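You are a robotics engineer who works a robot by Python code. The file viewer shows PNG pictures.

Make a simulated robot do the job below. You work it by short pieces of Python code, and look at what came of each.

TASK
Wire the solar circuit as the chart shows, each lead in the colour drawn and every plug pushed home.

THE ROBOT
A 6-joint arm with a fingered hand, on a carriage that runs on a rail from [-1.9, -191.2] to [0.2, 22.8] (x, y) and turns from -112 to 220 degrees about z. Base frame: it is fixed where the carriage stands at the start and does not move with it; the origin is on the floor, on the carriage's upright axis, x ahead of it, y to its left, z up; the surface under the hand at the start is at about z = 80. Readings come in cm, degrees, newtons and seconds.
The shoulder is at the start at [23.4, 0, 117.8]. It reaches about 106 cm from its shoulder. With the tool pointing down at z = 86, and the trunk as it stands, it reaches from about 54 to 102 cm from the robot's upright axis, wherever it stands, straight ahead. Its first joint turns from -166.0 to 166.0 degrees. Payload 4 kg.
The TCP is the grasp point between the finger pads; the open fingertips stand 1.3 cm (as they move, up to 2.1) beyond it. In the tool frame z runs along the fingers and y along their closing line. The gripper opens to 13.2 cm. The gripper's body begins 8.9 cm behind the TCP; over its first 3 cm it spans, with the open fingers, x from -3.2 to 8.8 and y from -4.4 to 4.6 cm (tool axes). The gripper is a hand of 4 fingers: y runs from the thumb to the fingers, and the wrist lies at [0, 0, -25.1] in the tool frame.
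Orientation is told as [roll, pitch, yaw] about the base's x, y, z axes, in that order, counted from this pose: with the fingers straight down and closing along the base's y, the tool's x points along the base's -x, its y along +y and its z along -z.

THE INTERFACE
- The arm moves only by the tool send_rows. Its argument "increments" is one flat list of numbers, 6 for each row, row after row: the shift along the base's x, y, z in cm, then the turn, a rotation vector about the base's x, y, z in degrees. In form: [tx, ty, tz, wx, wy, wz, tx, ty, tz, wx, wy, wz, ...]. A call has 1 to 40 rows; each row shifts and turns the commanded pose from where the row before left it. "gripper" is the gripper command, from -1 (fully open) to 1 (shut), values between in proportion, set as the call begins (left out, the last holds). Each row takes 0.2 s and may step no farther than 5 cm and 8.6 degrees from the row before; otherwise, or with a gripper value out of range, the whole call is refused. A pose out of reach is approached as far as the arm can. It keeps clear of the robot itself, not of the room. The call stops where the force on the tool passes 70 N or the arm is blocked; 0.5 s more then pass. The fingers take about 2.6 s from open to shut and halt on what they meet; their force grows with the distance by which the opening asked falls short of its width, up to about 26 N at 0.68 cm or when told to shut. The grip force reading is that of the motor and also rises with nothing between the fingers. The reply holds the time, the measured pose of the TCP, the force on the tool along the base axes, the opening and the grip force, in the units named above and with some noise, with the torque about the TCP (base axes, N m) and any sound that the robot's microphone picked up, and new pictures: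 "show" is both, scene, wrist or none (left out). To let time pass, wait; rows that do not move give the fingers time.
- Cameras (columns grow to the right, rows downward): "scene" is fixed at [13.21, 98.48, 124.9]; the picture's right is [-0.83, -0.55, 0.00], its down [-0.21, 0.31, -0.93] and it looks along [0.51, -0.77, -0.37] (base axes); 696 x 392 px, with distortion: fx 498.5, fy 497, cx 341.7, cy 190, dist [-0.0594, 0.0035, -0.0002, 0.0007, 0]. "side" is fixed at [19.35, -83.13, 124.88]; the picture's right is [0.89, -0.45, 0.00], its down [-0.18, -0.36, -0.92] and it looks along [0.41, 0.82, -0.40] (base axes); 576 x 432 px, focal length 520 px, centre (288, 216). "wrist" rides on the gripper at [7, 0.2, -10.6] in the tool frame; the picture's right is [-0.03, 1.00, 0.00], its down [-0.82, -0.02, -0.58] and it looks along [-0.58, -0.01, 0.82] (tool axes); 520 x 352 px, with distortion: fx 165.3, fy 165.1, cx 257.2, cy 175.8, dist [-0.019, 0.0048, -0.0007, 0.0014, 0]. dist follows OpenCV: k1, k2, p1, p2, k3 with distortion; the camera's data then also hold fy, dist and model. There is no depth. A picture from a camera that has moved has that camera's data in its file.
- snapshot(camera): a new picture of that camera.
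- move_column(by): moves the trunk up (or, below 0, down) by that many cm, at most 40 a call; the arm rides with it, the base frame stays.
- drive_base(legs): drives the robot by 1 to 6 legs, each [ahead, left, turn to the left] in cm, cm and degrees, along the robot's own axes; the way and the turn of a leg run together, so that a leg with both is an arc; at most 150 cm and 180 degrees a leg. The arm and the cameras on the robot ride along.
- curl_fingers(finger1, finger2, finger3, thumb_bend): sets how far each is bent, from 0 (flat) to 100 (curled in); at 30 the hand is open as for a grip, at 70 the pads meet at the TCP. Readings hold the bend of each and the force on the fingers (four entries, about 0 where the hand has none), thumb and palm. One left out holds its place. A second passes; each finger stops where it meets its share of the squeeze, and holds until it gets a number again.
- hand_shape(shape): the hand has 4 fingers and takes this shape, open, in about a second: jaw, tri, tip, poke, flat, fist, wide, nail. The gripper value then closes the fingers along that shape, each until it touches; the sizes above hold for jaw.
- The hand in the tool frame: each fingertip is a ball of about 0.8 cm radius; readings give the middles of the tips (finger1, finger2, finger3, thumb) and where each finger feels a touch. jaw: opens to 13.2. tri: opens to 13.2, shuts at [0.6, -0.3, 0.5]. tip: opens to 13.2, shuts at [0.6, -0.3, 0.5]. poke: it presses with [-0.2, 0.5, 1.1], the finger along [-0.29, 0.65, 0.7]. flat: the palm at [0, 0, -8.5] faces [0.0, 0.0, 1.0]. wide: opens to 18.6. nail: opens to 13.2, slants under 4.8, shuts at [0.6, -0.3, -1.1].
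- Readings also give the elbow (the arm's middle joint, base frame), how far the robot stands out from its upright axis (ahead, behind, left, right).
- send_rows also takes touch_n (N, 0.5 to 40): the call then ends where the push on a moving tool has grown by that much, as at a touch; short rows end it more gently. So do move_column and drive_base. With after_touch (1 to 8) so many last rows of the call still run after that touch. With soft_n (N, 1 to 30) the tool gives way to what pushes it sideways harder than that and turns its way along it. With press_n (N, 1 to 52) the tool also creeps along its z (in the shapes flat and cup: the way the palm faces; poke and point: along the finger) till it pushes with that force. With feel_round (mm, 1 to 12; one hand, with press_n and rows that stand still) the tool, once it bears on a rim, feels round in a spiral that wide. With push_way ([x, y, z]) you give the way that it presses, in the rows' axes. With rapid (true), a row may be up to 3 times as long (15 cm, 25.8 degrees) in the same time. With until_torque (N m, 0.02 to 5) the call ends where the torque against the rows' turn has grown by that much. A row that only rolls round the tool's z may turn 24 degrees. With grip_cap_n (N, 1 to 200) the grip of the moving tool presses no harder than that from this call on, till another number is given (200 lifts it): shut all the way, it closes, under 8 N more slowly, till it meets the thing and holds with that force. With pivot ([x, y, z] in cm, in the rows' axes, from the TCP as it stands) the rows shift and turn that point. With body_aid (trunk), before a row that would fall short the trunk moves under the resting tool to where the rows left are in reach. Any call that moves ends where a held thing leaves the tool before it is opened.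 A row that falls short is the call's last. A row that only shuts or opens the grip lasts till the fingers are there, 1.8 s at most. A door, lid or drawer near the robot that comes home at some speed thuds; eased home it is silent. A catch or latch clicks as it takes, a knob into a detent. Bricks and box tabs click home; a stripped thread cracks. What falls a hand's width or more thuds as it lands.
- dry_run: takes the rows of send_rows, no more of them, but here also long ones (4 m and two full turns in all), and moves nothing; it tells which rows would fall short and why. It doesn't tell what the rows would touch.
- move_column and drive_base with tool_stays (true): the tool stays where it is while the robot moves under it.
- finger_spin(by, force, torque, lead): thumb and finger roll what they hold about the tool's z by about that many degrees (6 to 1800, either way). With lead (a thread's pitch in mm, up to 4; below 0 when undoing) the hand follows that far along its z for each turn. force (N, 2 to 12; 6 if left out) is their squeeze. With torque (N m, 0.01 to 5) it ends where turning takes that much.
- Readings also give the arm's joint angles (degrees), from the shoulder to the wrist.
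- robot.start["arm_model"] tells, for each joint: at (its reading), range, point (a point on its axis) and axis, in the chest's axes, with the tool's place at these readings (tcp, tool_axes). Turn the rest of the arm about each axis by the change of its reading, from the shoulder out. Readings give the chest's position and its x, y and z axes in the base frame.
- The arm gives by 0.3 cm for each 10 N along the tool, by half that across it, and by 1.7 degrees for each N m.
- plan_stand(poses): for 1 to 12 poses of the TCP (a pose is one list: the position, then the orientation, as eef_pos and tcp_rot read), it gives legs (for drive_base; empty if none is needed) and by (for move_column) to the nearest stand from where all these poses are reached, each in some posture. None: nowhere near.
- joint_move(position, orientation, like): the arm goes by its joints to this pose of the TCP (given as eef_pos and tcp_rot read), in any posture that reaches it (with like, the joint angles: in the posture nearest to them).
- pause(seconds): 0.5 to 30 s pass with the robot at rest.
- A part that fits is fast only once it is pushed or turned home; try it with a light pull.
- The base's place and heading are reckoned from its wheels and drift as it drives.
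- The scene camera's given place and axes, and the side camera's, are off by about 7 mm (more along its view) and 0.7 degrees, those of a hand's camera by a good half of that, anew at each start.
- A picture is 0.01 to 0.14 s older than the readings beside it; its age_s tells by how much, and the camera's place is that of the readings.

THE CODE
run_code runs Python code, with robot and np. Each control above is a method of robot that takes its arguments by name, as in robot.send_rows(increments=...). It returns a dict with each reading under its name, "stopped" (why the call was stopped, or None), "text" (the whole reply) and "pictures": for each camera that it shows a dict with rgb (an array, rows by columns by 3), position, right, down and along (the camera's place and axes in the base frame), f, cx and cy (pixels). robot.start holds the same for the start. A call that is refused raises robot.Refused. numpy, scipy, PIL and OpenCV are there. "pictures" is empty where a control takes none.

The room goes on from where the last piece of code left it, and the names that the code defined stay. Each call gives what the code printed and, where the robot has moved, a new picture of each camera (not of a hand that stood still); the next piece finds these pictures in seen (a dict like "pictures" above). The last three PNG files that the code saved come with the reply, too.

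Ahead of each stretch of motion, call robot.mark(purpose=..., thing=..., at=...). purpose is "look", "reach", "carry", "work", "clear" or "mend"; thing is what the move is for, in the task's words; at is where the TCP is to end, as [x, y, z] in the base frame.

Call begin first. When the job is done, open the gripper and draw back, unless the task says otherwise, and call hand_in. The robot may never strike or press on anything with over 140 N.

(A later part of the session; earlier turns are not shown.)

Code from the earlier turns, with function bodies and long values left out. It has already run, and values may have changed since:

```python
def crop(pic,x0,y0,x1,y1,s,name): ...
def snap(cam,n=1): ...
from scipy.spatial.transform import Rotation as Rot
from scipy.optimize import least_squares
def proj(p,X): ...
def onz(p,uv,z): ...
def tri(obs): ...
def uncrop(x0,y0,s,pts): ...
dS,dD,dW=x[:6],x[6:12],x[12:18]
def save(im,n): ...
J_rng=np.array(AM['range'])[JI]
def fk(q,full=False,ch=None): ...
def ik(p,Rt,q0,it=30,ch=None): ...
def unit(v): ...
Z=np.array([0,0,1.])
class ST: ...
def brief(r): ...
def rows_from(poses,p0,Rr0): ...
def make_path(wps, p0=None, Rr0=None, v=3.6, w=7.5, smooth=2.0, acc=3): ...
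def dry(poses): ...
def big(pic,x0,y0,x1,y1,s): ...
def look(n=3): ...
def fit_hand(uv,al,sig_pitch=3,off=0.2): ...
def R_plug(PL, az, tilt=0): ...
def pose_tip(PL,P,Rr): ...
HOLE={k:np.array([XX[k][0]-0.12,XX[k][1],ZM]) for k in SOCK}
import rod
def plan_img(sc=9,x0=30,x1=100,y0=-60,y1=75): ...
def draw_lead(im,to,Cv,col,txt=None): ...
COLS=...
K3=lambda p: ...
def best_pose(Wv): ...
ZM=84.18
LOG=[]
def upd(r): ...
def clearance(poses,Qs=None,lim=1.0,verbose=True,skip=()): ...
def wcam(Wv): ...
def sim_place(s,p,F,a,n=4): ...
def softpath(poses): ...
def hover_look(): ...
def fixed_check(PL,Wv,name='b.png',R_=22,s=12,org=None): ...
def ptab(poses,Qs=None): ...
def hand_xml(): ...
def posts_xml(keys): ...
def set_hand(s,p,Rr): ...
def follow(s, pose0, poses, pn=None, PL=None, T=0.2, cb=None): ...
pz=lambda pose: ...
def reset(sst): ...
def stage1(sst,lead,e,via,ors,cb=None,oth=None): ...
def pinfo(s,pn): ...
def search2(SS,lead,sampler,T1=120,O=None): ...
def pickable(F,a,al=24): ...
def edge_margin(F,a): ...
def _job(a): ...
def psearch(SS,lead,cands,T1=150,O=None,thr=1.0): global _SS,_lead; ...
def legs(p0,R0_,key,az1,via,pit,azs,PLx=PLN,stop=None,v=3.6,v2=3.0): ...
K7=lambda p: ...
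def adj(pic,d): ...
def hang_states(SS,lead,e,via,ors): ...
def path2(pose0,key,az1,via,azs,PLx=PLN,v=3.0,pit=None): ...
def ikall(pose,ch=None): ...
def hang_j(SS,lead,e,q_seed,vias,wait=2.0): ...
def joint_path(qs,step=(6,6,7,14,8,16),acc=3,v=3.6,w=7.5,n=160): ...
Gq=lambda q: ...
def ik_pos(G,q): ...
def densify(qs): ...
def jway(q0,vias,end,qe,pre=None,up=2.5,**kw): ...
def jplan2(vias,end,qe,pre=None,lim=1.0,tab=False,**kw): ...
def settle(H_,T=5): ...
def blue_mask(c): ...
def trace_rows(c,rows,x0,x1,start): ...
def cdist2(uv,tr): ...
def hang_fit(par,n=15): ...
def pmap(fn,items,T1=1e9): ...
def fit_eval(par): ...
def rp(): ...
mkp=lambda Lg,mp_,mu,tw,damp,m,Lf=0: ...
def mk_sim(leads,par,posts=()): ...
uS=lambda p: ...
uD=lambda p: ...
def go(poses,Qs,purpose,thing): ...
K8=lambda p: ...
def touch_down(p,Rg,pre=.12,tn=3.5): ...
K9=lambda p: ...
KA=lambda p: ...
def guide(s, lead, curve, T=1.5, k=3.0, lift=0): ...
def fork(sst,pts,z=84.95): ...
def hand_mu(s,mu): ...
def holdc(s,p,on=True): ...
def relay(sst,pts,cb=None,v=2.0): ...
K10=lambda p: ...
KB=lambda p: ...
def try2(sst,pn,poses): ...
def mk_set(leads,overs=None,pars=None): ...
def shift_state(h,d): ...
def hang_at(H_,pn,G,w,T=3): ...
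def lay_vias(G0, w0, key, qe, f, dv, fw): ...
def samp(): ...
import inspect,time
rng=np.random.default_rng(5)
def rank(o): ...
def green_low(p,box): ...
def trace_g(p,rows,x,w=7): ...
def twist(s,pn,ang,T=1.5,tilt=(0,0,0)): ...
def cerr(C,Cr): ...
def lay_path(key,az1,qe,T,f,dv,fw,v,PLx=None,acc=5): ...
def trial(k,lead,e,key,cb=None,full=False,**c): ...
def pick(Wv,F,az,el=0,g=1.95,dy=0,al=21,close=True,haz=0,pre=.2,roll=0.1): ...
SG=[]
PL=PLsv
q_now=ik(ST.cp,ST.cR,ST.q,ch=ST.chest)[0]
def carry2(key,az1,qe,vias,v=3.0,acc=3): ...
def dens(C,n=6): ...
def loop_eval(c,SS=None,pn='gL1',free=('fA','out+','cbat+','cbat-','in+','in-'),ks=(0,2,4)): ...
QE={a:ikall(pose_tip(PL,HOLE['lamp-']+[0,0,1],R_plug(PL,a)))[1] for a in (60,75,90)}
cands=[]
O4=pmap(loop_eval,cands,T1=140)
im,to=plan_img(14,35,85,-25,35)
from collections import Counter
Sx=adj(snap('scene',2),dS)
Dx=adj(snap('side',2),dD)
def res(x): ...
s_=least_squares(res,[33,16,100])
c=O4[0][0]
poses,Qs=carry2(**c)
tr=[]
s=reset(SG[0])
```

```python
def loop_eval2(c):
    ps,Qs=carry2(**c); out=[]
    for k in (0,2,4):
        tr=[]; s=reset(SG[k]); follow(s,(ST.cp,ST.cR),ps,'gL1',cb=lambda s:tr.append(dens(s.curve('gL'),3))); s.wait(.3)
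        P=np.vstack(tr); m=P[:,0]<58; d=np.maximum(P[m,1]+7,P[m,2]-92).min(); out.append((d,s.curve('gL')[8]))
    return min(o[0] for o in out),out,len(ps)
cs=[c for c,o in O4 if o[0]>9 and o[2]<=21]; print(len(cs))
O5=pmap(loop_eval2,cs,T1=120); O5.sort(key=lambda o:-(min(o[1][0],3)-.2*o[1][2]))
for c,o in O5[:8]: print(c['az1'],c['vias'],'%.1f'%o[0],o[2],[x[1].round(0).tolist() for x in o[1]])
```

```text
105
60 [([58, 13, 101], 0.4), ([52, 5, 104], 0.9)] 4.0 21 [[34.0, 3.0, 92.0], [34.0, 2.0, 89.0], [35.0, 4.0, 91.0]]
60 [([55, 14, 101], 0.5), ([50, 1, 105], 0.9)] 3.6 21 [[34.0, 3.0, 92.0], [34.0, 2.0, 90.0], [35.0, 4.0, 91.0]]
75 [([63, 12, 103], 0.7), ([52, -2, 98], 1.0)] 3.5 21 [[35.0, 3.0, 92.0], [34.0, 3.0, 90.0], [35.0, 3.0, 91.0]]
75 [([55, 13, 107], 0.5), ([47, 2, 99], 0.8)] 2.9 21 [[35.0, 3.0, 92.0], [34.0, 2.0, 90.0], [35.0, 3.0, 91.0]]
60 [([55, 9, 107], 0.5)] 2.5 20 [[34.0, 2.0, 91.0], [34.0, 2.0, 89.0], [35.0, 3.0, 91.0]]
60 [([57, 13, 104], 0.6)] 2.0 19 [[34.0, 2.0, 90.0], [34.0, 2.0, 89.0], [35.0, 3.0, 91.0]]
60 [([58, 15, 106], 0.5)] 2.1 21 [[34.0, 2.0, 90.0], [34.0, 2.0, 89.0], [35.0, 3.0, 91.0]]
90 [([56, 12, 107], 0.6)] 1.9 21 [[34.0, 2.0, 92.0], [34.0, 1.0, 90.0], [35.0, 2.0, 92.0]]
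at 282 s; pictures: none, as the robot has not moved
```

```python
qe=ikall(pose_tip(PL,HOLE['lamp-']+[0,0,1],R_plug(PL,84)))[1]
c=dict(key='lamp-',az1=84,qe=qe,vias=[([59,13,102],0.55),([50.5,1,100.5],0.95)])
print(loop_eval2(c))
poses,Qs=carry2(**c); print(np.minimum(Qs-J_rng[:,0],J_rng[:,1]-Qs).min(0).round(0)); w=clearance(poses,Qs,1.5); softpath(poses)
if min(v[0] for v in w.values())>0.6:
    r=go(poses,Qs,'carry','second green plug to LAMP-'); Wh=hover_look()
```

```text
(np.float64(2.86558393558202), [(np.float64(4.029964110281516), array([34.86,  3.28, 93.66])), (np.float64(2.86558393558202), array([34.35,  2.5 , 91.43])), (np.float64(3.5897096842698915), array([34.67,  2.93, 91.72]))], 20)
[130.  46.   1.  80.  47.  86.]
close: [(('dist', 'box3'), (0.88, 0)), (('tip', 'box3'), (0.96, 0))]
soft [6, 9, 10, 12, 13, 14, 15, 15, 16, 15, 13, 11, 10, 10, 9, 6, 4, 1, 1, 0]
dry: every row is in reach
fingertips at the last pose, as now bent (base frame): [[50.5, 1.0, 88.7], [49.3, -2.8, 88.7], [47.0, -2.7, 88.7], [46.7, 1.3, 88.7]]
t 284.5 stop None pos [55.1, 9.48, 101.47] rot [13.1, -1.9, -96.7] F [0.1, 0.0, -0.3] w 2.32 g 3.9 ff [0.1, 4.4, 4.5, 0.0, 0.0, 0.0] q [19.4, 23.1, 0.0, 143.5, 76.8, 1.0, -89.5]
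   err [ 6.55 10.47 13.14] [ 19.59 -17.06   1.82]
at 286 s; pictures: scene, wrist, side, a.png
```

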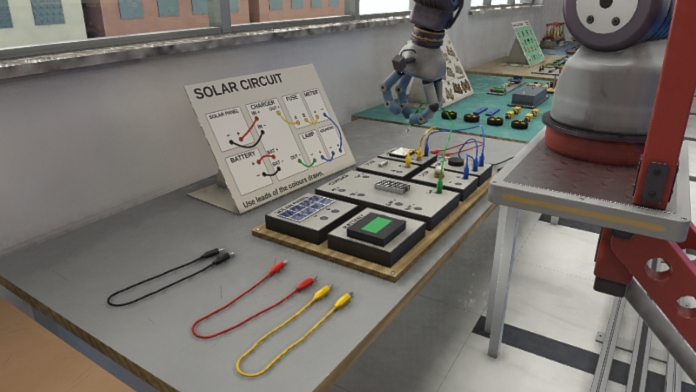

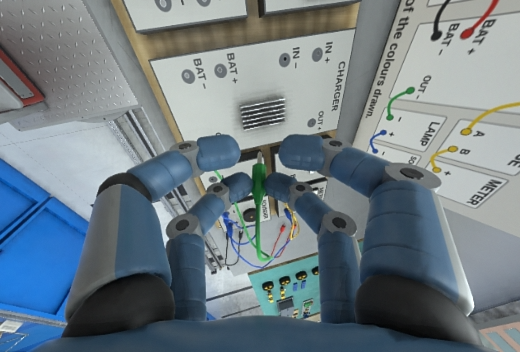

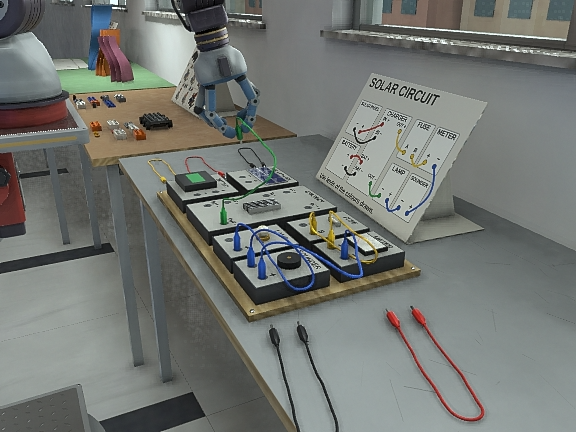

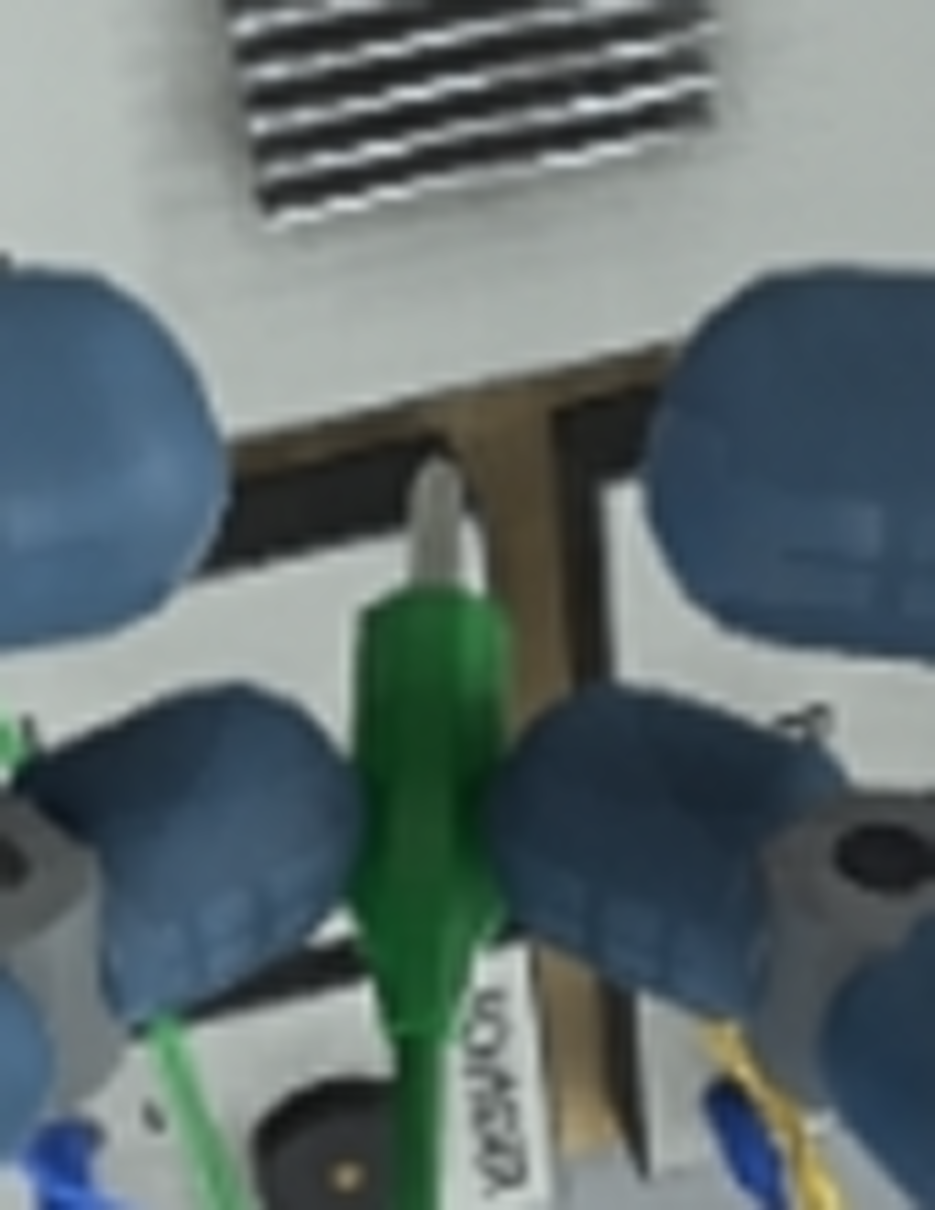

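```python
print(r['text']); ptab(poses,Qs)
```

```text
time: 284.5
eef_pos: [55.1, 9.48, 101.47]
tcp_rot: [13.1, -1.9, -96.7]
contact_force: [0.1, 0.0, -0.3]
torque: [-0.02, 0.03, 0.0]
width: 2.32
grip_force: 3.9
shape: fingers
bend: [70.0, 70.0, 67.0, 52.0]
finger forces: [0.1, 4.4, 4.5, 0.0, 0.0, 0.0]
fingertips: [[1.79, 1.7, -1.34], [-1.73, 1.04, 0.28], [-1.84, -1.33, 0.36], [1.87, -2.0, -1.12]]
touch: [-, [-1.85, 0.39, 0.24], [-1.82, -0.79, 0.29], -]
joint angles: [19.4, 23.1, 0.0, 143.5, 76.8, 1.0, -89.5]
elbow: [37.63, 15.44, 161.71]
out of reach, approached as far as the arm can: row 12 (row 12: the arm can't take that pose from this posture; short by 0.7 cm and 2.0 degrees)
joints allow a turn about the tool's z of: [340.0, -150.0]
trunk travel left (down, up): [-55.6, 7.2]
robot x, y, heading: [0.48, 22.2, 0.3]
stands out: [61.1, 30.0, 24.9, 236.2]
chest position: [18.43, 21.94, 124.2]
chest axes: [[1.0, 0.0022, 0.0], [-0.0022, 1.0, 0.0], [0.0, 0.0, 1.0]]
0 [69.85 14.92 85.88] [60. 23.] roll -1 [ 34.  71. 105.  84.  68. -84.]
1 [69.49 14.88 87.65] [61. 25.] roll -0 [ 34.  67. 108.  83.  66. -84.]
2 [68.41 14.73 89.56] [62. 31.] roll 1 [ 33.  61. 112.  82.  60. -83.]
3 [67.03 14.49 91.32] [63. 37.] roll 2 [ 32.  56. 117.  81.  54. -83.]
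4 [65.64 14.29 93.09] [65. 43.] roll 4 [ 31.  50. 121.  80.  48. -83.]
5 [64.28 14.08 94.92] [68. 50.] roll 6 [ 29.  44. 125.  78.  41. -83.]
6 [62.83 13.8  96.81] [70. 57.] roll 8 [ 27.  38. 129.  77.  35. -83.]
7 [61.35 13.57 98.73] [74. 64.] roll 11 [ 24.  33. 133.  76.  28. -83.]
8 [ 59.85  13.15 100.55] [77. 71.] roll 13 [ 22.  28. 137.  75.  21. -83.]
9 [ 58.16  11.77 101.39] [80. 79.] roll 14 [ 20.  24. 140.  73.  13. -83.]
10 [ 56.44   9.51 101.2 ] [82. 87.] roll 14 [ 19.  23. 142.  72.   6. -82.]
11 [ 54.8    7.15 101.  ] [83. 94.] roll 13 [ 19.  23. 144.  70.  -1. -82.]
12 [ 53.18   4.85 100.65] [ 85. 101.] roll 12 [ 19.  24. 145.  69.  -8. -82.]
13 [ 51.59   2.55 100.33] [ 86. 107.] roll 10 [ 18.  26. 146.  68. -15. -82.]
14 [50.48  0.46 99.07] [ 87. 112.] roll 7 [ 19.  29. 146.  67. -21. -82.]
15 [49.97 -0.8  96.61] [ 86. 113.] roll 4 [ 20.  34. 144.  69. -22. -84.]
16 [49.35 -1.82 94.03] [ 85. 113.] roll 1 [ 21.  39. 141.  70. -23. -86.]
17 [48.69 -2.58 91.38] [ 84. 113.] roll -1 [ 22.  44. 139.  70. -24. -86.]
18 [48.44 -2.8  89.52] [ 84. 113.] roll -2 [ 22.  47. 138.  67. -25. -83.]
19 [48.36 -2.84 88.58] [ 84. 113.] roll -2 [ 22.  49. 137.  66. -25. -81.]
at 286 s; pictures: none, as the robot has not moved
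```

```python
def send(poses,**kw):
    rows=rows_from(poses,ST.cp,ST.cR); r=None
    for i in range(0,len(rows),40):
        r=robot.send_rows(increments=[float(x) for x in rows[i:i+40].ravel()],**kw); upd(r)
        if 'out of reach' in r['text']: print('FELL SHORT:',[l for l in r['text'].split('\n') if 'out of reach' in l])
        if r['stopped'] or 'out of reach' in r['text']:
            ST.cp=ST.p.copy(); ST.cR=ST.R.copy(); break
    else:
        ST.cp,ST.cR=poses[-1][0].copy(),poses[-1][1].copy()
    brief(r); print('   err',ST.p-poses[-1][0],np.degrees(Rot.from_matrix(ST.R@poses[-1][1].T).as_rotvec()))
    return r
pb,Rb=best_pose(Wh); ST.cp,ST.cR=pb,Rb
print(robot.dry_run(increments=[0.]*6)['text']); print(pb+np.array(ST.tips)@Rb.T)
q0=ST.q.copy(); print(fk(q0,ch=ST.chest)[0],pb)
end=pose_tip(PL,HOLE['lamp-']+[0,0,1.0],R_plug(PL,84))
poses,Qs=jway(q0,[((52,1.5,99.5),(74,-19,-87))],end,qe,v=3,w=8.2,acc=2); poses[-1]=end
clearance(poses,Qs,1.5); ptab(poses,Qs); r=dry(poses); print(rows_from(poses,ST.cp,ST.cR)[:3])
```

```text
every row is in reach
fingertips at the last pose, as now bent (base frame): [[56.9, 11.2, 103.1], [56.1, 7.6, 101.4], [53.9, 7.9, 100.8], [53.3, 11.6, 102.0]]
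[[ 56.68  11.24 103.13]
 [ 55.99   7.72 101.51]
 [ 53.7    7.86 100.9 ]
 [ 53.15  11.69 102.07]]
[ 55.03   9.51 101.52] [ 55.12   9.56 101.49]
close: []
0 [ 54.34   6.56 100.58] [84. 95.] roll 12 [ 19.  24. 144.  76.  -3. -89.]
1 [53.19  4.22 99.83] [ 85. 102.] roll 10 [ 18.  26. 144.  75. -10. -88.]
2 [52.13  1.88 99.06] [ 86. 109.] roll 8 [ 18.  29. 144.  74. -17. -87.]
3 [51.21  0.17 97.17] [ 86. 111.] roll 5 [ 19.  33. 143.  73. -20. -87.]
4 [50.26 -1.07 94.9 ] [ 85. 112.] roll 2 [ 20.  37. 141.  73. -22. -87.]
5 [49.23 -2.13 92.56] [ 84. 113.] roll -0 [ 21.  42. 140.  72. -23. -87.]
6 [48.51 -2.76 89.96] [ 84. 113.] roll -2 [ 22.  46. 138.  68. -25. -84.]
7 [48.36 -2.84 88.58] [ 84. 113.] roll -2 [ 22.  49. 137.  66. -25. -81.]
dry: every row is in reach
fingertips at the last pose, as now bent (base frame): [[50.7, 0.9, 88.7], [49.5, -2.9, 88.7], [47.2, -2.7, 88.7], [46.9, 1.3, 88.6]]
[[-0.66 -1.17 -0.59 -3.17  1.43 -0.47]
 [-1.12 -2.31 -0.97 -6.53  2.65 -0.41]
 [-1.05 -2.34 -0.98 -6.2   2.69 -0.22]]
at 286 s; pictures: scene, wrist, side
```

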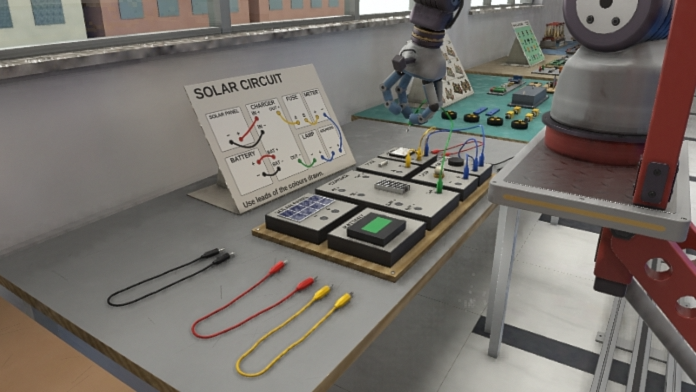

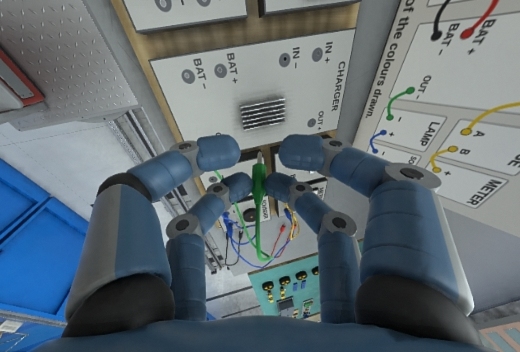

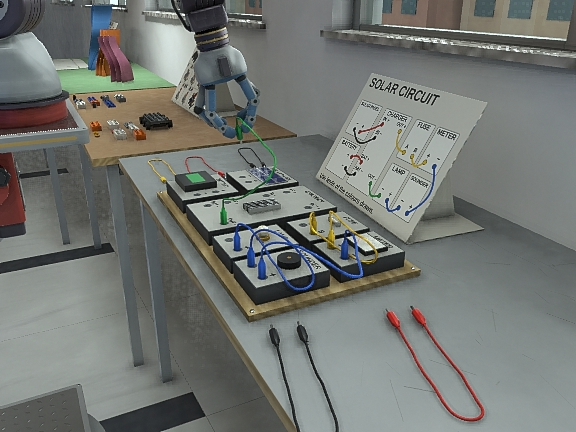

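```python
ST.cp=pb+[0.18,-0.08,-0.05]
poses,Qs=jway(q0,[((52,1.5,99.5),(74,-19,-87))],end,qe,v=2.6,w=7.8,acc=1.25); poses[-1]=end
print(Qs[:3].round(0)); r=go(poses,Qs,'carry','second green plug to LAMP-'); Wh=hover_look()
```

```text
[[ 19.  23. 144.  77.   1. -90.]
 [ 19.  25. 144.  76.  -4. -89.]
 [ 18.  27. 144.  75. -11. -88.]]
dry: every row is in reach
fingertips at the last pose, as now bent (base frame): [[50.6, 1.0, 88.7], [49.3, -2.8, 88.7], [47.0, -2.6, 88.7], [46.8, 1.4, 88.7]]
t 287.7 stop None pos [48.34, -0.94, 88.44] rot [-1.7, -23.7, -95.6] F [0.4, 0.3, 0.0] w 2.31 g 5.0 ff [0.0, 4.6, 4.5, 0.0, 0.0, 0.1] q [22.3, 48.7, 0.0, 137.9, 64.1, -26.0, -79.0]
   err [-0.21  0.05  0.11] [-0.46 -0.35 -0.27]
at 288 s; pictures: scene, wrist, side, a.png
```

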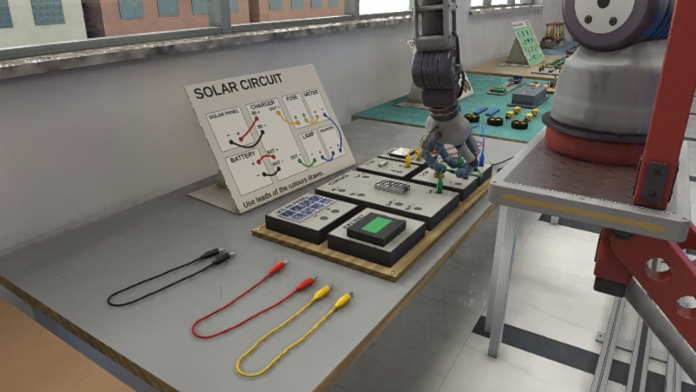

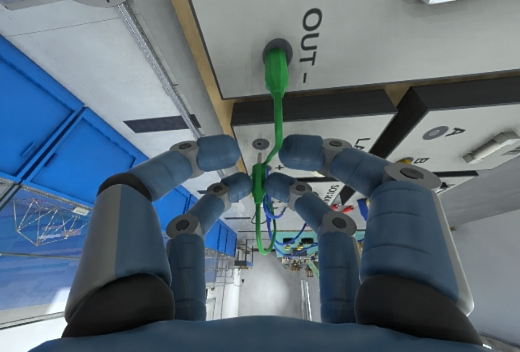

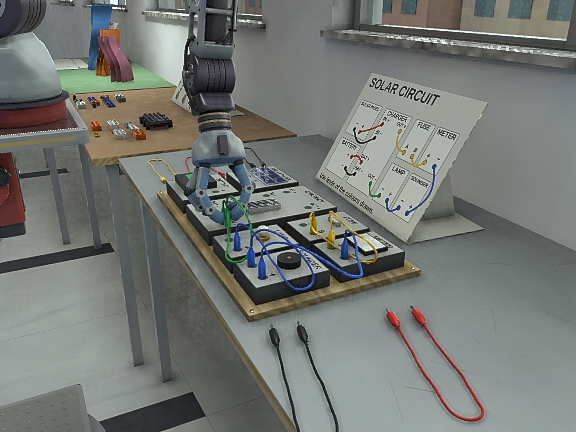

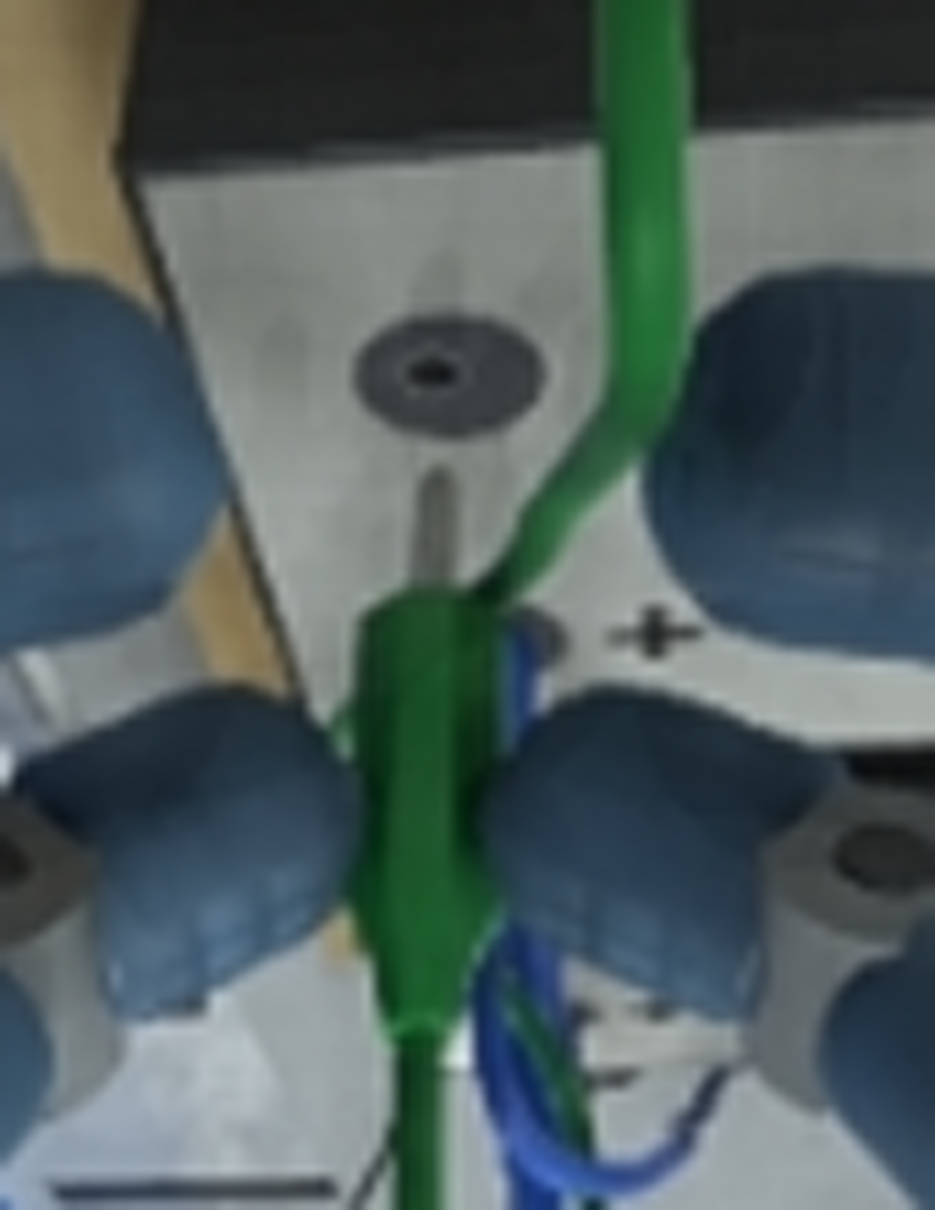

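```python
save(big(ST.D,205,185,285,275,12),'a.png'); save(big(ST.S,415,140,495,200,12),'b.png'); crop(Wh,215,90,315,270,6,'c.png')
```

```text
at 288 s; pictures: a.png, b.png, c.png
```

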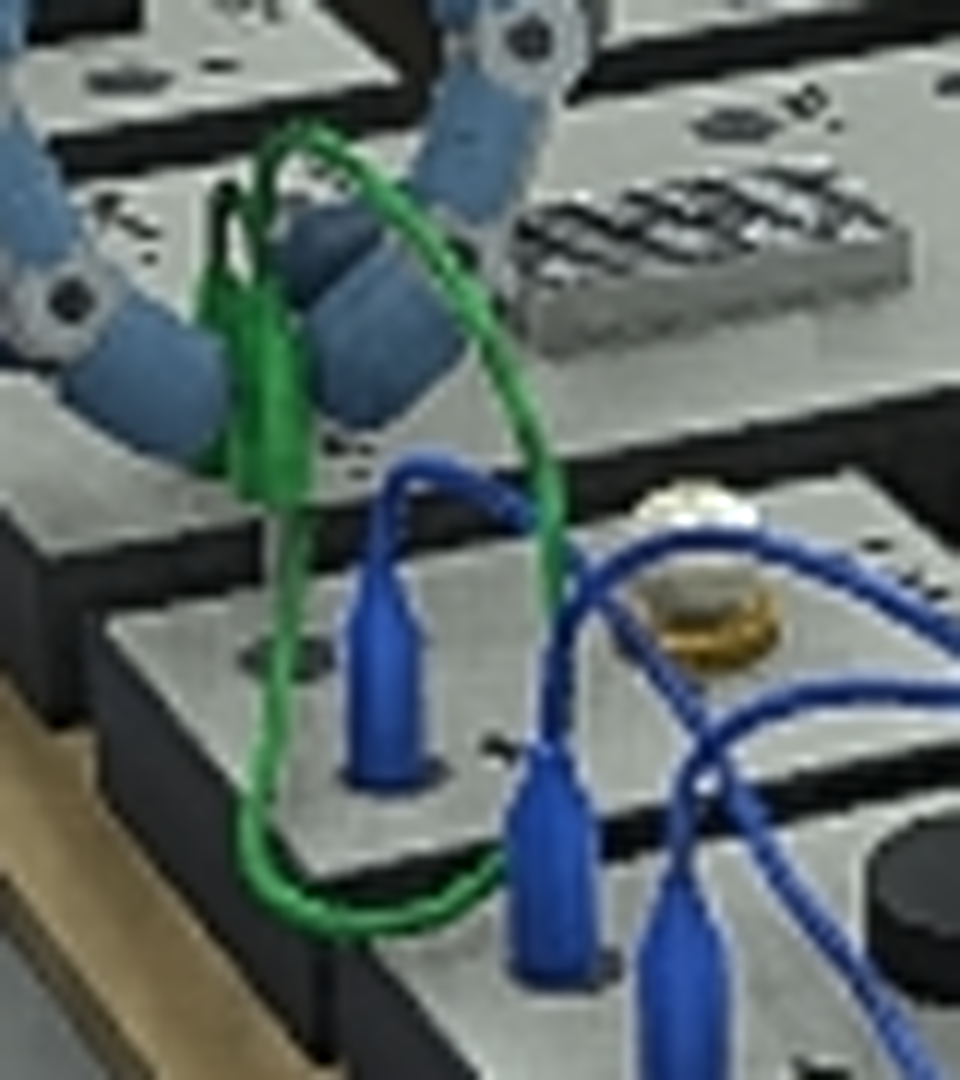

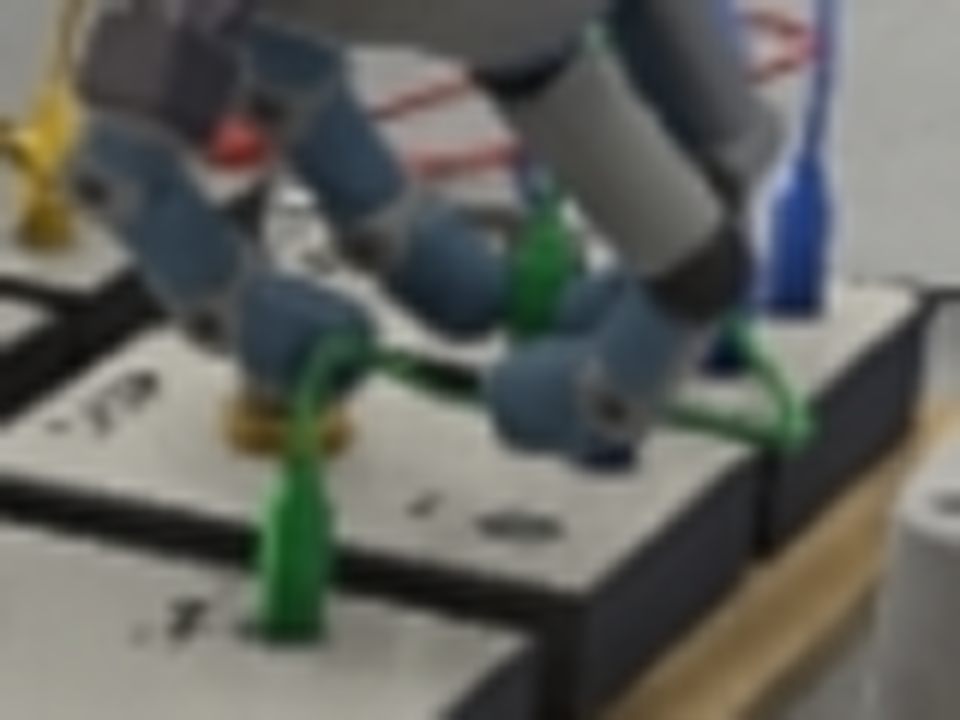

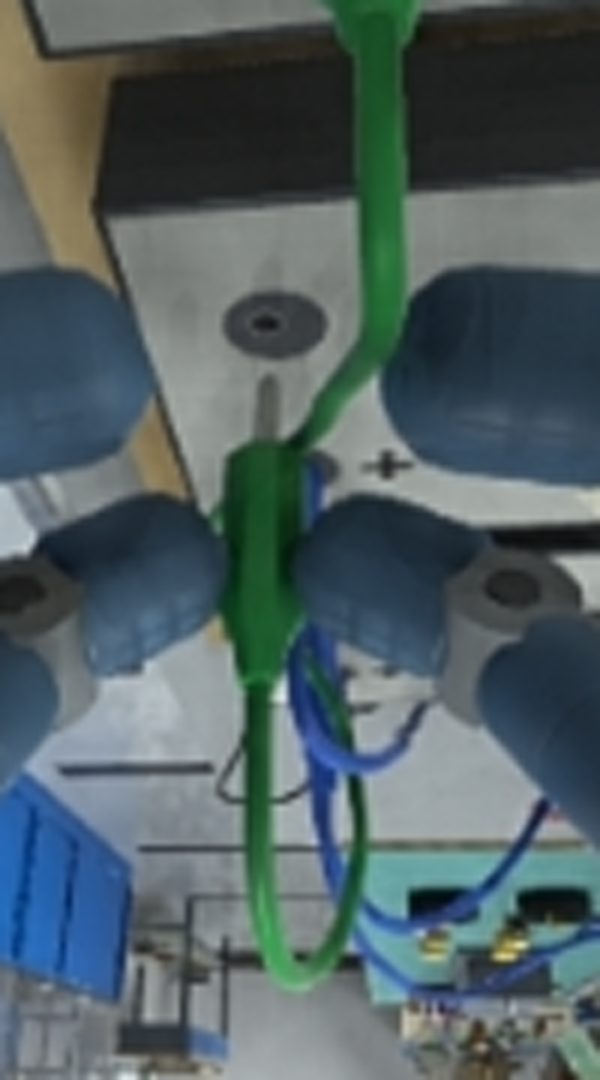

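```python
cw=wcam(Wh)
wuv=K3([(645,200),(645,330),(630,410),(580,465),(540,525),(515,580),(480,605),(410,660),(338,730)])
suv=dens(np.c_[uncrop(415,140,12,[(303,450),(310,390),(335,352),(400,370),(470,386),(570,400),(680,416),(790,435)]),np.zeros(8)],12)[:,:2]
duv=dens(np.c_[uncrop(205,185,12,[(215,270),(228,190),(262,260),(290,400),(298,530),(287,620),(277,720),(255,800),(252,860)]),np.zeros(9)],12)[:,:2]
PL=fit_hand(K3([(438,465),(433,588),(np.nan,np.nan),(420,1030)]),23)
pb,Rb=best_pose(Wh); print('F',pb+Rb@PL['F'],'tip',pb+Rb@PL['tip'])
for u in wuv:
    b1=min((tri([(cw,u),(ST.S,a)]) for a in suv),key=lambda t:np.abs(t[1]).sum()); print(u.round(1),b1[0],np.abs(b1[1]).sum().round(2),proj(ST.D,b1[0]).ravel().round(1),((proj(ST.D,b1[0]).ravel()-[205,185]+.5)*12).round(0))
print('bore',onz(cw,K3([(432,372)]),ZM))
fixed_check(PL,Wh,R_=16,s=16)
```

```text
F [-1.21 -0.18  2.21] pitch 24.0 yaw 2.1 g 1.89 tip [-0.55 -0.12  3.67] res [ 0.16 -0.14 -0.18  0.3   0.07 -0.2  -0.11  0.35]
F [47.94 -2.92 86.89] tip [47.96 -2.92 85.29]
[278.2 127.7] [49.61  3.54 89.24] 0.31 [222.5 199.8] [216. 184.]
[278.2 139.5] [49.6   2.46 88.93] 0.2 [224.5 203.3] [241. 225.]
[276.8 146.8] [49.53  1.43 88.51] 0.1 [226.2 207.3] [261. 274.]
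[272.3 151.8] [49.22  0.49 88.11] 0.21 [226.6 211.4] [265. 323.]
[268.6 157.3] [48.92 -0.63 87.67] 0.05 [227.3 216.1] [274. 379.]
[266.4 162.3] [48.67 -1.83 87.23] 0.34 [228.5 221. ] [288. 438.]
[263.2 164.5] [48.34 -2.48 86.99] 0.12 [228.2 223.9] [284. 473.]
[256.8 169.5] [47.64 -3.8  86.58] 0.31 [227.2 229.5] [272. 541.]
[250.3 175.9] [46.57 -6.31 85.72] 0.2 [226.7 240.8] [267. 676.]
bore [[47.88 -3.   84.18]]
at 288 s; pictures: b.png
```

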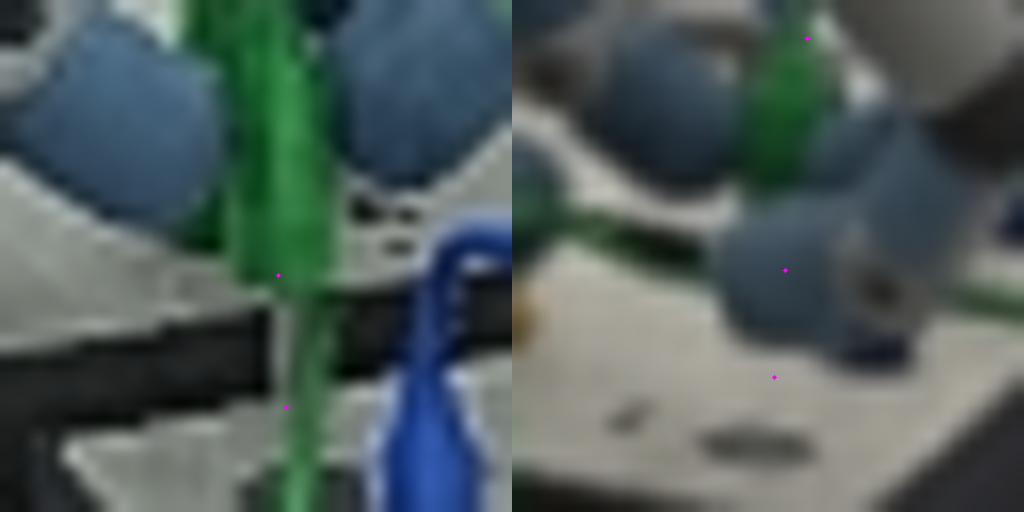

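```python
dpts=uncrop(205,185,12,[(215,270),(228,190),(262,260),(290,400),(298,530),(287,620),(277,720),(255,800),(255,870),(300,915),(380,925),(460,895),(520,830),(555,600),(548,480),(490,340),(400,200),(310,135),(268,170),(262,280)])
spts=uncrop(415,140,12,[(303,450),(310,390),(335,352),(400,370),(470,386),(570,400),(680,416),(790,435),(795,400),(740,330)])
wpts=np.r_[wuv[:7],wuv[8:],uncrop(215,90,6,[(310,670),(345,740),(360,830),(345,930),(300,985),(268,930),(258,800),(257,700)]),uncrop(215,90,6,[(385,20),(382,100)])]
Fh=pb+Rb@PL['F']
C0=np.array([[49.7,4.1,87.6],[49.6,3.5,89.3],[49.6,2.4,89],[49.2,.5,88.1],[48.67,-1.83,87.2],[48.3,-3,86.6],[47.6,-4.5,86.2],[46.6,-6.5,85.5],[45.7,-8.3,85],[46,-10,84.8],[47.5,-10.3,85],[49,-9.8,86.5],[49.3,-9,89],[48.8,-6.5,91.5],[48.2,-4,92.3],Fh+[0,0,3.4]])
def res(x):
    C=np.r_[[C0[0]],x.reshape(-1,3),[C0[-1]]]; Cd=dens(C,8); out=[]
    for cam,P in ((ST.D,dpts),(ST.S,spts),(cw,wpts)):
        U_=proj(cam,Cd); out+=list(np.linalg.norm(P[:,None]-U_[None],axis=2).min(1)*(0.5 if cam is cw else 1))
    return np.r_[out,0.5*(C-C0).ravel(),0.5*np.diff(C,2,axis=0).ravel()]
s_=least_squares(res,C0[1:-1].ravel()); Cobs=np.r_[[C0[0]],s_.x.reshape(-1,3),[C0[-1]]]; print(Cobs,np.linalg.norm(np.diff(Cobs,axis=0),axis=1).sum(),np.abs(s_.fun[:len(dpts)+len(spts)+len(wpts)]).max())
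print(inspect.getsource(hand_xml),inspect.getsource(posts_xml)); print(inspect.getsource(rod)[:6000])
```

```text
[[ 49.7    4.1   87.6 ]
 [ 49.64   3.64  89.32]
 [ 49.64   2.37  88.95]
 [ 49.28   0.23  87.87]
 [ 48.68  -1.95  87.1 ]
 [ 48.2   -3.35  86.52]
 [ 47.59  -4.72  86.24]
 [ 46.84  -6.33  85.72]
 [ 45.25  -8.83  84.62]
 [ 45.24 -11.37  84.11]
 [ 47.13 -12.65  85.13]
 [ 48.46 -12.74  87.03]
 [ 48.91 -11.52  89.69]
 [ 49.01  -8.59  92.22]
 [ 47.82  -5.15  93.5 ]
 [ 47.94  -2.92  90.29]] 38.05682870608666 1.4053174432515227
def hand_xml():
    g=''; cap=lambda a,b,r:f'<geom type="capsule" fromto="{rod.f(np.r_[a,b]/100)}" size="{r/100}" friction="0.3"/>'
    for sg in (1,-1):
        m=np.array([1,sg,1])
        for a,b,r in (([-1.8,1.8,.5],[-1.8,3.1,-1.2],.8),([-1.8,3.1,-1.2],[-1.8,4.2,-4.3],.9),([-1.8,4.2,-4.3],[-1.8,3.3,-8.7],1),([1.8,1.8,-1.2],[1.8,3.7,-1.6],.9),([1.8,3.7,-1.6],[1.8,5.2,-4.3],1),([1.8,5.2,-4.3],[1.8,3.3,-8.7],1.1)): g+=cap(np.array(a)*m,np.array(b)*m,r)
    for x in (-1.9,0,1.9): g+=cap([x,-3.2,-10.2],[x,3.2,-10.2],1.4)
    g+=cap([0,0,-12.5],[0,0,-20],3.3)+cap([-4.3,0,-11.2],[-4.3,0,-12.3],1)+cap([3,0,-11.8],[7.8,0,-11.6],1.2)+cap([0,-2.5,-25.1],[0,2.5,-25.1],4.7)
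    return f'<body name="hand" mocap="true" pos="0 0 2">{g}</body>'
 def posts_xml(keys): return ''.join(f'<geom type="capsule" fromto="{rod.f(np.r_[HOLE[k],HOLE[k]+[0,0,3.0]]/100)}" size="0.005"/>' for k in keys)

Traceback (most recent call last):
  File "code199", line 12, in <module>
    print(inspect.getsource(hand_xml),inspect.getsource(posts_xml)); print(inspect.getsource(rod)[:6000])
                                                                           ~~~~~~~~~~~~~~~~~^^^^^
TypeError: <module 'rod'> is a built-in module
at 288 s; pictures: none, as the robot has not moved
```

```python
SH=[]; pose_now=(ST.cp.copy(),ST.cR.copy())
for k in range(6):
    s=reset(SG[k]); set_hand(s,[0,0,200],np.eye(3))
    sim_place(s,'gL0',np.array([49.7,4.1,84.2]),-Z)
    sim_place(s,'gL1',np.array([52,3,100.]),unit(np.array([0,.3,-1])),n=8); 
    # guide with the plug raised, then lower it
    sim_place(s,'gL1',Fh+[0,0,4],-Z,n=5)
    Cg=Cobs.copy(); Cg[-1,2]+=4; Cg[-2,2]+=3; Cg[-3,2]+=2
    guide(s,'gL',Cg,T=1.5,lift=4); SH.append((s,s.state()))
    s.wait(1.0); C=s.curve('gL'); print(k,C[2:10].round(1).tolist())
print([ (s.m.geom(i).name,s.m.geom_type[i],s.m.geom_size[i]*100) for i in range(s.m.ngeom) if s.m.geom_bodyid[i]==s.m.body('gL1').id] if 1 else '')
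```

```text
0 [[83.5, 45.2, 80.4], [82.4, 47.6, 80.3], [81.4, 50.1, 80.2], [80.7, 52.6, 80.2], [79.9, 55.2, 80.2], [78.7, 57.6, 80.2], [76.2, 58.4, 80.2], [74.5, 56.3, 80.2]]
1 [[83.6, 45.2, 80.4], [82.5, 47.6, 80.3], [81.5, 50.1, 80.2], [80.7, 52.6, 80.2], [79.9, 55.1, 80.2], [78.7, 57.5, 80.2], [76.2, 58.3, 80.2], [74.5, 56.3, 80.2]]
2 [[83.5, 45.2, 80.4], [82.4, 47.7, 80.3], [81.5, 50.1, 80.2], [80.7, 52.7, 80.2], [79.9, 55.2, 80.2], [78.7, 57.6, 80.2], [76.1, 58.4, 80.2], [74.5, 56.3, 80.2]]
3 [[83.5, 45.2, 80.4], [82.4, 47.6, 80.3], [81.4, 50.1, 80.2], [80.7, 52.6, 80.2], [79.8, 55.2, 80.2], [78.7, 57.5, 80.2], [76.1, 58.3, 80.2], [74.5, 56.3, 80.2]]
4 [[83.4, 45.2, 80.4], [82.3, 47.7, 80.3], [81.4, 50.1, 80.2], [80.6, 52.7, 80.2], [79.8, 55.2, 80.2], [78.7, 57.6, 80.2], [76.1, 58.4, 80.2], [74.4, 56.4, 80.2]]
5 [[83.6, 45.2, 80.4], [82.4, 47.6, 80.3], [81.4, 50.1, 80.2], [80.7, 52.6, 80.2], [79.9, 55.2, 80.2], [78.7, 57.5, 80.2], [76.1, 58.3, 80.2], [74.5, 56.3, 80.2]]
[('', np.int32(7), array([0.55, 0.55, 1.2 ])), ('', np.int32(3), array([0.3, 0.5, 0. ])), ('gL1pin', np.int32(3), array([0.2, 0.7, 0. ]))]
at 288 s; pictures: none, as the robot has not moved
```

```python
qg=q_now.copy(); pose_g=fk(qg,ch=ST.chest); w0=qg[3:]; w1=qe[3:]
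ps_all,_=jway(qg,[([59,13,102],w0+(w1-w0)*.55),([50.5,1,100.5],w0+(w1-w0)*.95)],pose_now,qe,pre=(pose_g[0]+[0,0,2.2],pose_g[1]),v=3,w=8.2,acc=3)
SH=[]
for k in range(6):
    s=reset(SG[k]); F0,a0=s.plug('gL0'); s.move('gL0',[(F0+(np.array([49.7,4.1,84.2])-F0)*f,Rot.from_rotvec(np.cross(a0,-Z)*f).as_matrix()) for f in (.5,1)])
    follow(s,pose_g,ps_all[:12],'gL1'); s.wait(1.5); Ch=s.curve('gL')
    follow(s,ps_all[11],ps_all[12:],'gL1'); C1=s.curve('gL'); print(k,'halt apex',Ch[8].round(1),'end',C1[8].round(1),pinfo(s,'gL1')); SH.append((s,s.state()))
print(tri([(ST.S,(450,116)),(ST.D,(275,172))]))
```

```text
0 halt apex [44.8 -6.5 99.3] end [35.1  3.7 93.4] gL1 [48.1 -3.  86.8] az -76 el -90
1 halt apex [44.5 -6.2 99.4] end [35.1  3.7 93.3] gL1 [48.1 -3.  86.8] az -26 el -90
2 halt apex [44.8 -6.7 99.1] end [34.5  2.7 90.5] gL1 [48.1 -3.  86.8] az -5 el -90
3 halt apex [44.2 -6.6 99.2] end [34.2  2.9 90.9] gL1 [48.1 -3.  86.8] az -7 el -90
4 halt apex [43.5 -5.3 99.5] end [35.   3.6 92. ] gL1 [48.1 -3.  86.8] az -38 el -90
5 halt apex [44.6 -6.4 99.3] end [36.   4.5 96.4] gL1 [48.1 -3.  86.8] az 10 el -90
(array([53.92, -9.91, 97.78]), [array([-0.58, -0.99]), array([-0.85,  1.41])])
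at 288 s; pictures: none, as the robot has not moved
```

```python
def cmatch(C,Cobs):
    return np.linalg.norm(dens(Cobs,3)[:,None]-dens(C[1:-1],8)[None],axis=2).min(1).mean()
def run_tw(a):
    k,t0,t1=a
    s=reset(SG[k]); F0,a0=s.plug('gL0'); s.move('gL0',[(F0+(np.array([49.7,4.1,84.2])-F0)*f,Rot.from_rotvec(np.cross(a0,-Z)*f).as_matrix()) for f in (.5,1)])
    twist(s,'gL0',t0,T=.6); twist(s,'gL1',t1,T=.6)
    follow(s,pose_g,ps_all[:12],'gL1'); s.wait(1.5); Ch=s.curve('gL')
    follow(s,ps_all[11],ps_all[12:],'gL1'); s.wait(1); C1=s.curve('gL'); return Ch[8],C1,cmatch(C1,Cobs),s.state()
O6=pmap(run_tw,[(k,t0,t1) for k in (0,2) for t0 in (-90,-60,-30,0,30,60) for t1 in (-90,-60,-30,0,30,60)],T1=150)
O6.sort(key=lambda o:o[1][2]+.1*np.linalg.norm(o[1][0]-[54,-10,97.8]))
for a,o in O6[:12]: print(a,o[0].round(1),o[1][8].round(1),'%.2f'%o[2],o[1][4:7].round(1).tolist())
```

```text
(2, -90, -60) [50.4 -8.6 98.7] [36.  -0.2 84.3] 5.29 [[44.4, 2.2, 87.7], [42.7, 1.1, 86.0], [40.8, 0.1, 84.4]]
(0, -90, -30) [50.3 -8.5 98.7] [35.6  0.4 85.9] 5.27 [[44.4, 2.6, 88.4], [42.4, 1.7, 86.7], [40.3, 0.9, 85.4]]
(0, -90, -60) [50.4 -8.4 98.9] [35.9  0.2 85.1] 5.28 [[44.4, 2.4, 88.2], [42.7, 1.4, 86.5], [40.7, 0.4, 85.0]]
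(2, -90, -30) [50.1 -8.6 98.6] [35.7  0.2 84.6] 5.29 [[44.3, 2.3, 87.8], [42.5, 1.4, 86.1], [40.5, 0.6, 84.5]]
(0, -90, 0) [49.8 -8.4 98.7] [35.9  0.3 84.9] 5.28 [[44.5, 2.6, 88.4], [42.6, 1.9, 86.6], [40.6, 1.3, 84.9]]
(2, -90, 0) [49.7 -8.6 98.6] [35.9 -0.  84.2] 5.29 [[44.3, 2.4, 88.0], [42.5, 1.7, 86.2], [40.6, 1.0, 84.5]]
(2, 60, 60) [49.8 -7.  97. ] [34.7  4.2 92.3] 5.27 [[44.6, 4.6, 92.8], [42.0, 5.1, 92.6], [39.4, 5.5, 92.1]]
(2, -90, -90) [49.3 -8.4 99.2] [36.3 -0.9 83.9] 5.29 [[44.4, 2.0, 87.6], [42.8, 0.8, 85.8], [41.0, -0.4, 84.3]]
(0, -90, 30) [49.  -8.1 98.8] [36.1  0.3 84.7] 5.29 [[44.5, 2.7, 88.6], [42.6, 2.0, 86.7], [40.7, 1.5, 85.0]]
(2, -90, 30) [48.8 -8.3 98.7] [36.   0.1 84.2] 5.29 [[44.3, 2.5, 88.3], [42.5, 1.8, 86.4], [40.7, 1.2, 84.6]]
(0, -90, -90) [48.9 -8.1 99.5] [36.2 -0.4 84.4] 5.29 [[44.6, 2.2, 87.8], [42.9, 1.0, 86.1], [41.0, -0.1, 84.6]]
(2, -60, -60) [48.5 -8.3 99. ] [34.6  0.1 87.1] 5.29 [[43.4, 2.9, 89.4], [41.3, 1.8, 88.1], [39.3, 0.7, 86.8]]
at 288 s; pictures: none, as the robot has not moved
```

```python
hov=(ST.cp.copy(),ST.cR.copy())
ps=make_path([(ST.cp+[0,0,4.0],ST.cR)],v=1.3,w=4,acc=2); r=dry(ps)
robot.mark(purpose='mend',thing='free the green cable from the plug pin',at=[float(x) for x in ps[-1][0]])
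r=send(ps); robot.pause(seconds=0.6)
Wh=look(); ST.D=adj(snap('side',2),dD); ST.S=adj(snap('scene',2),dS)
save(big(ST.D,185,175,285,275,10),'a.png'); save(big(ST.S,415,130,505,200,11),'b.png')
```

```text
dry: every row is in reach
fingertips at the last pose, as now bent (base frame): [[50.6, 1.0, 92.7], [49.3, -2.8, 92.7], [47.0, -2.6, 92.7], [46.8, 1.4, 92.7]]
t 289.1 stop None pos [48.38, -1.0, 92.45] rot [-2.0, -23.4, -95.3] F [-0.6, -0.3, -0.1] w 2.31 g 4.1 ff [0.0, 4.5, 4.3, 0.0, 0.1, 0.0] q [22.5, 41.8, 0.0, 139.7, 74.5, -23.8, -90.9]
   err [-0.17 -0.01  0.12] [-0.14 -0.11 -0.09]
at 290 s; pictures: scene, wrist, side, a.png, b.png
```

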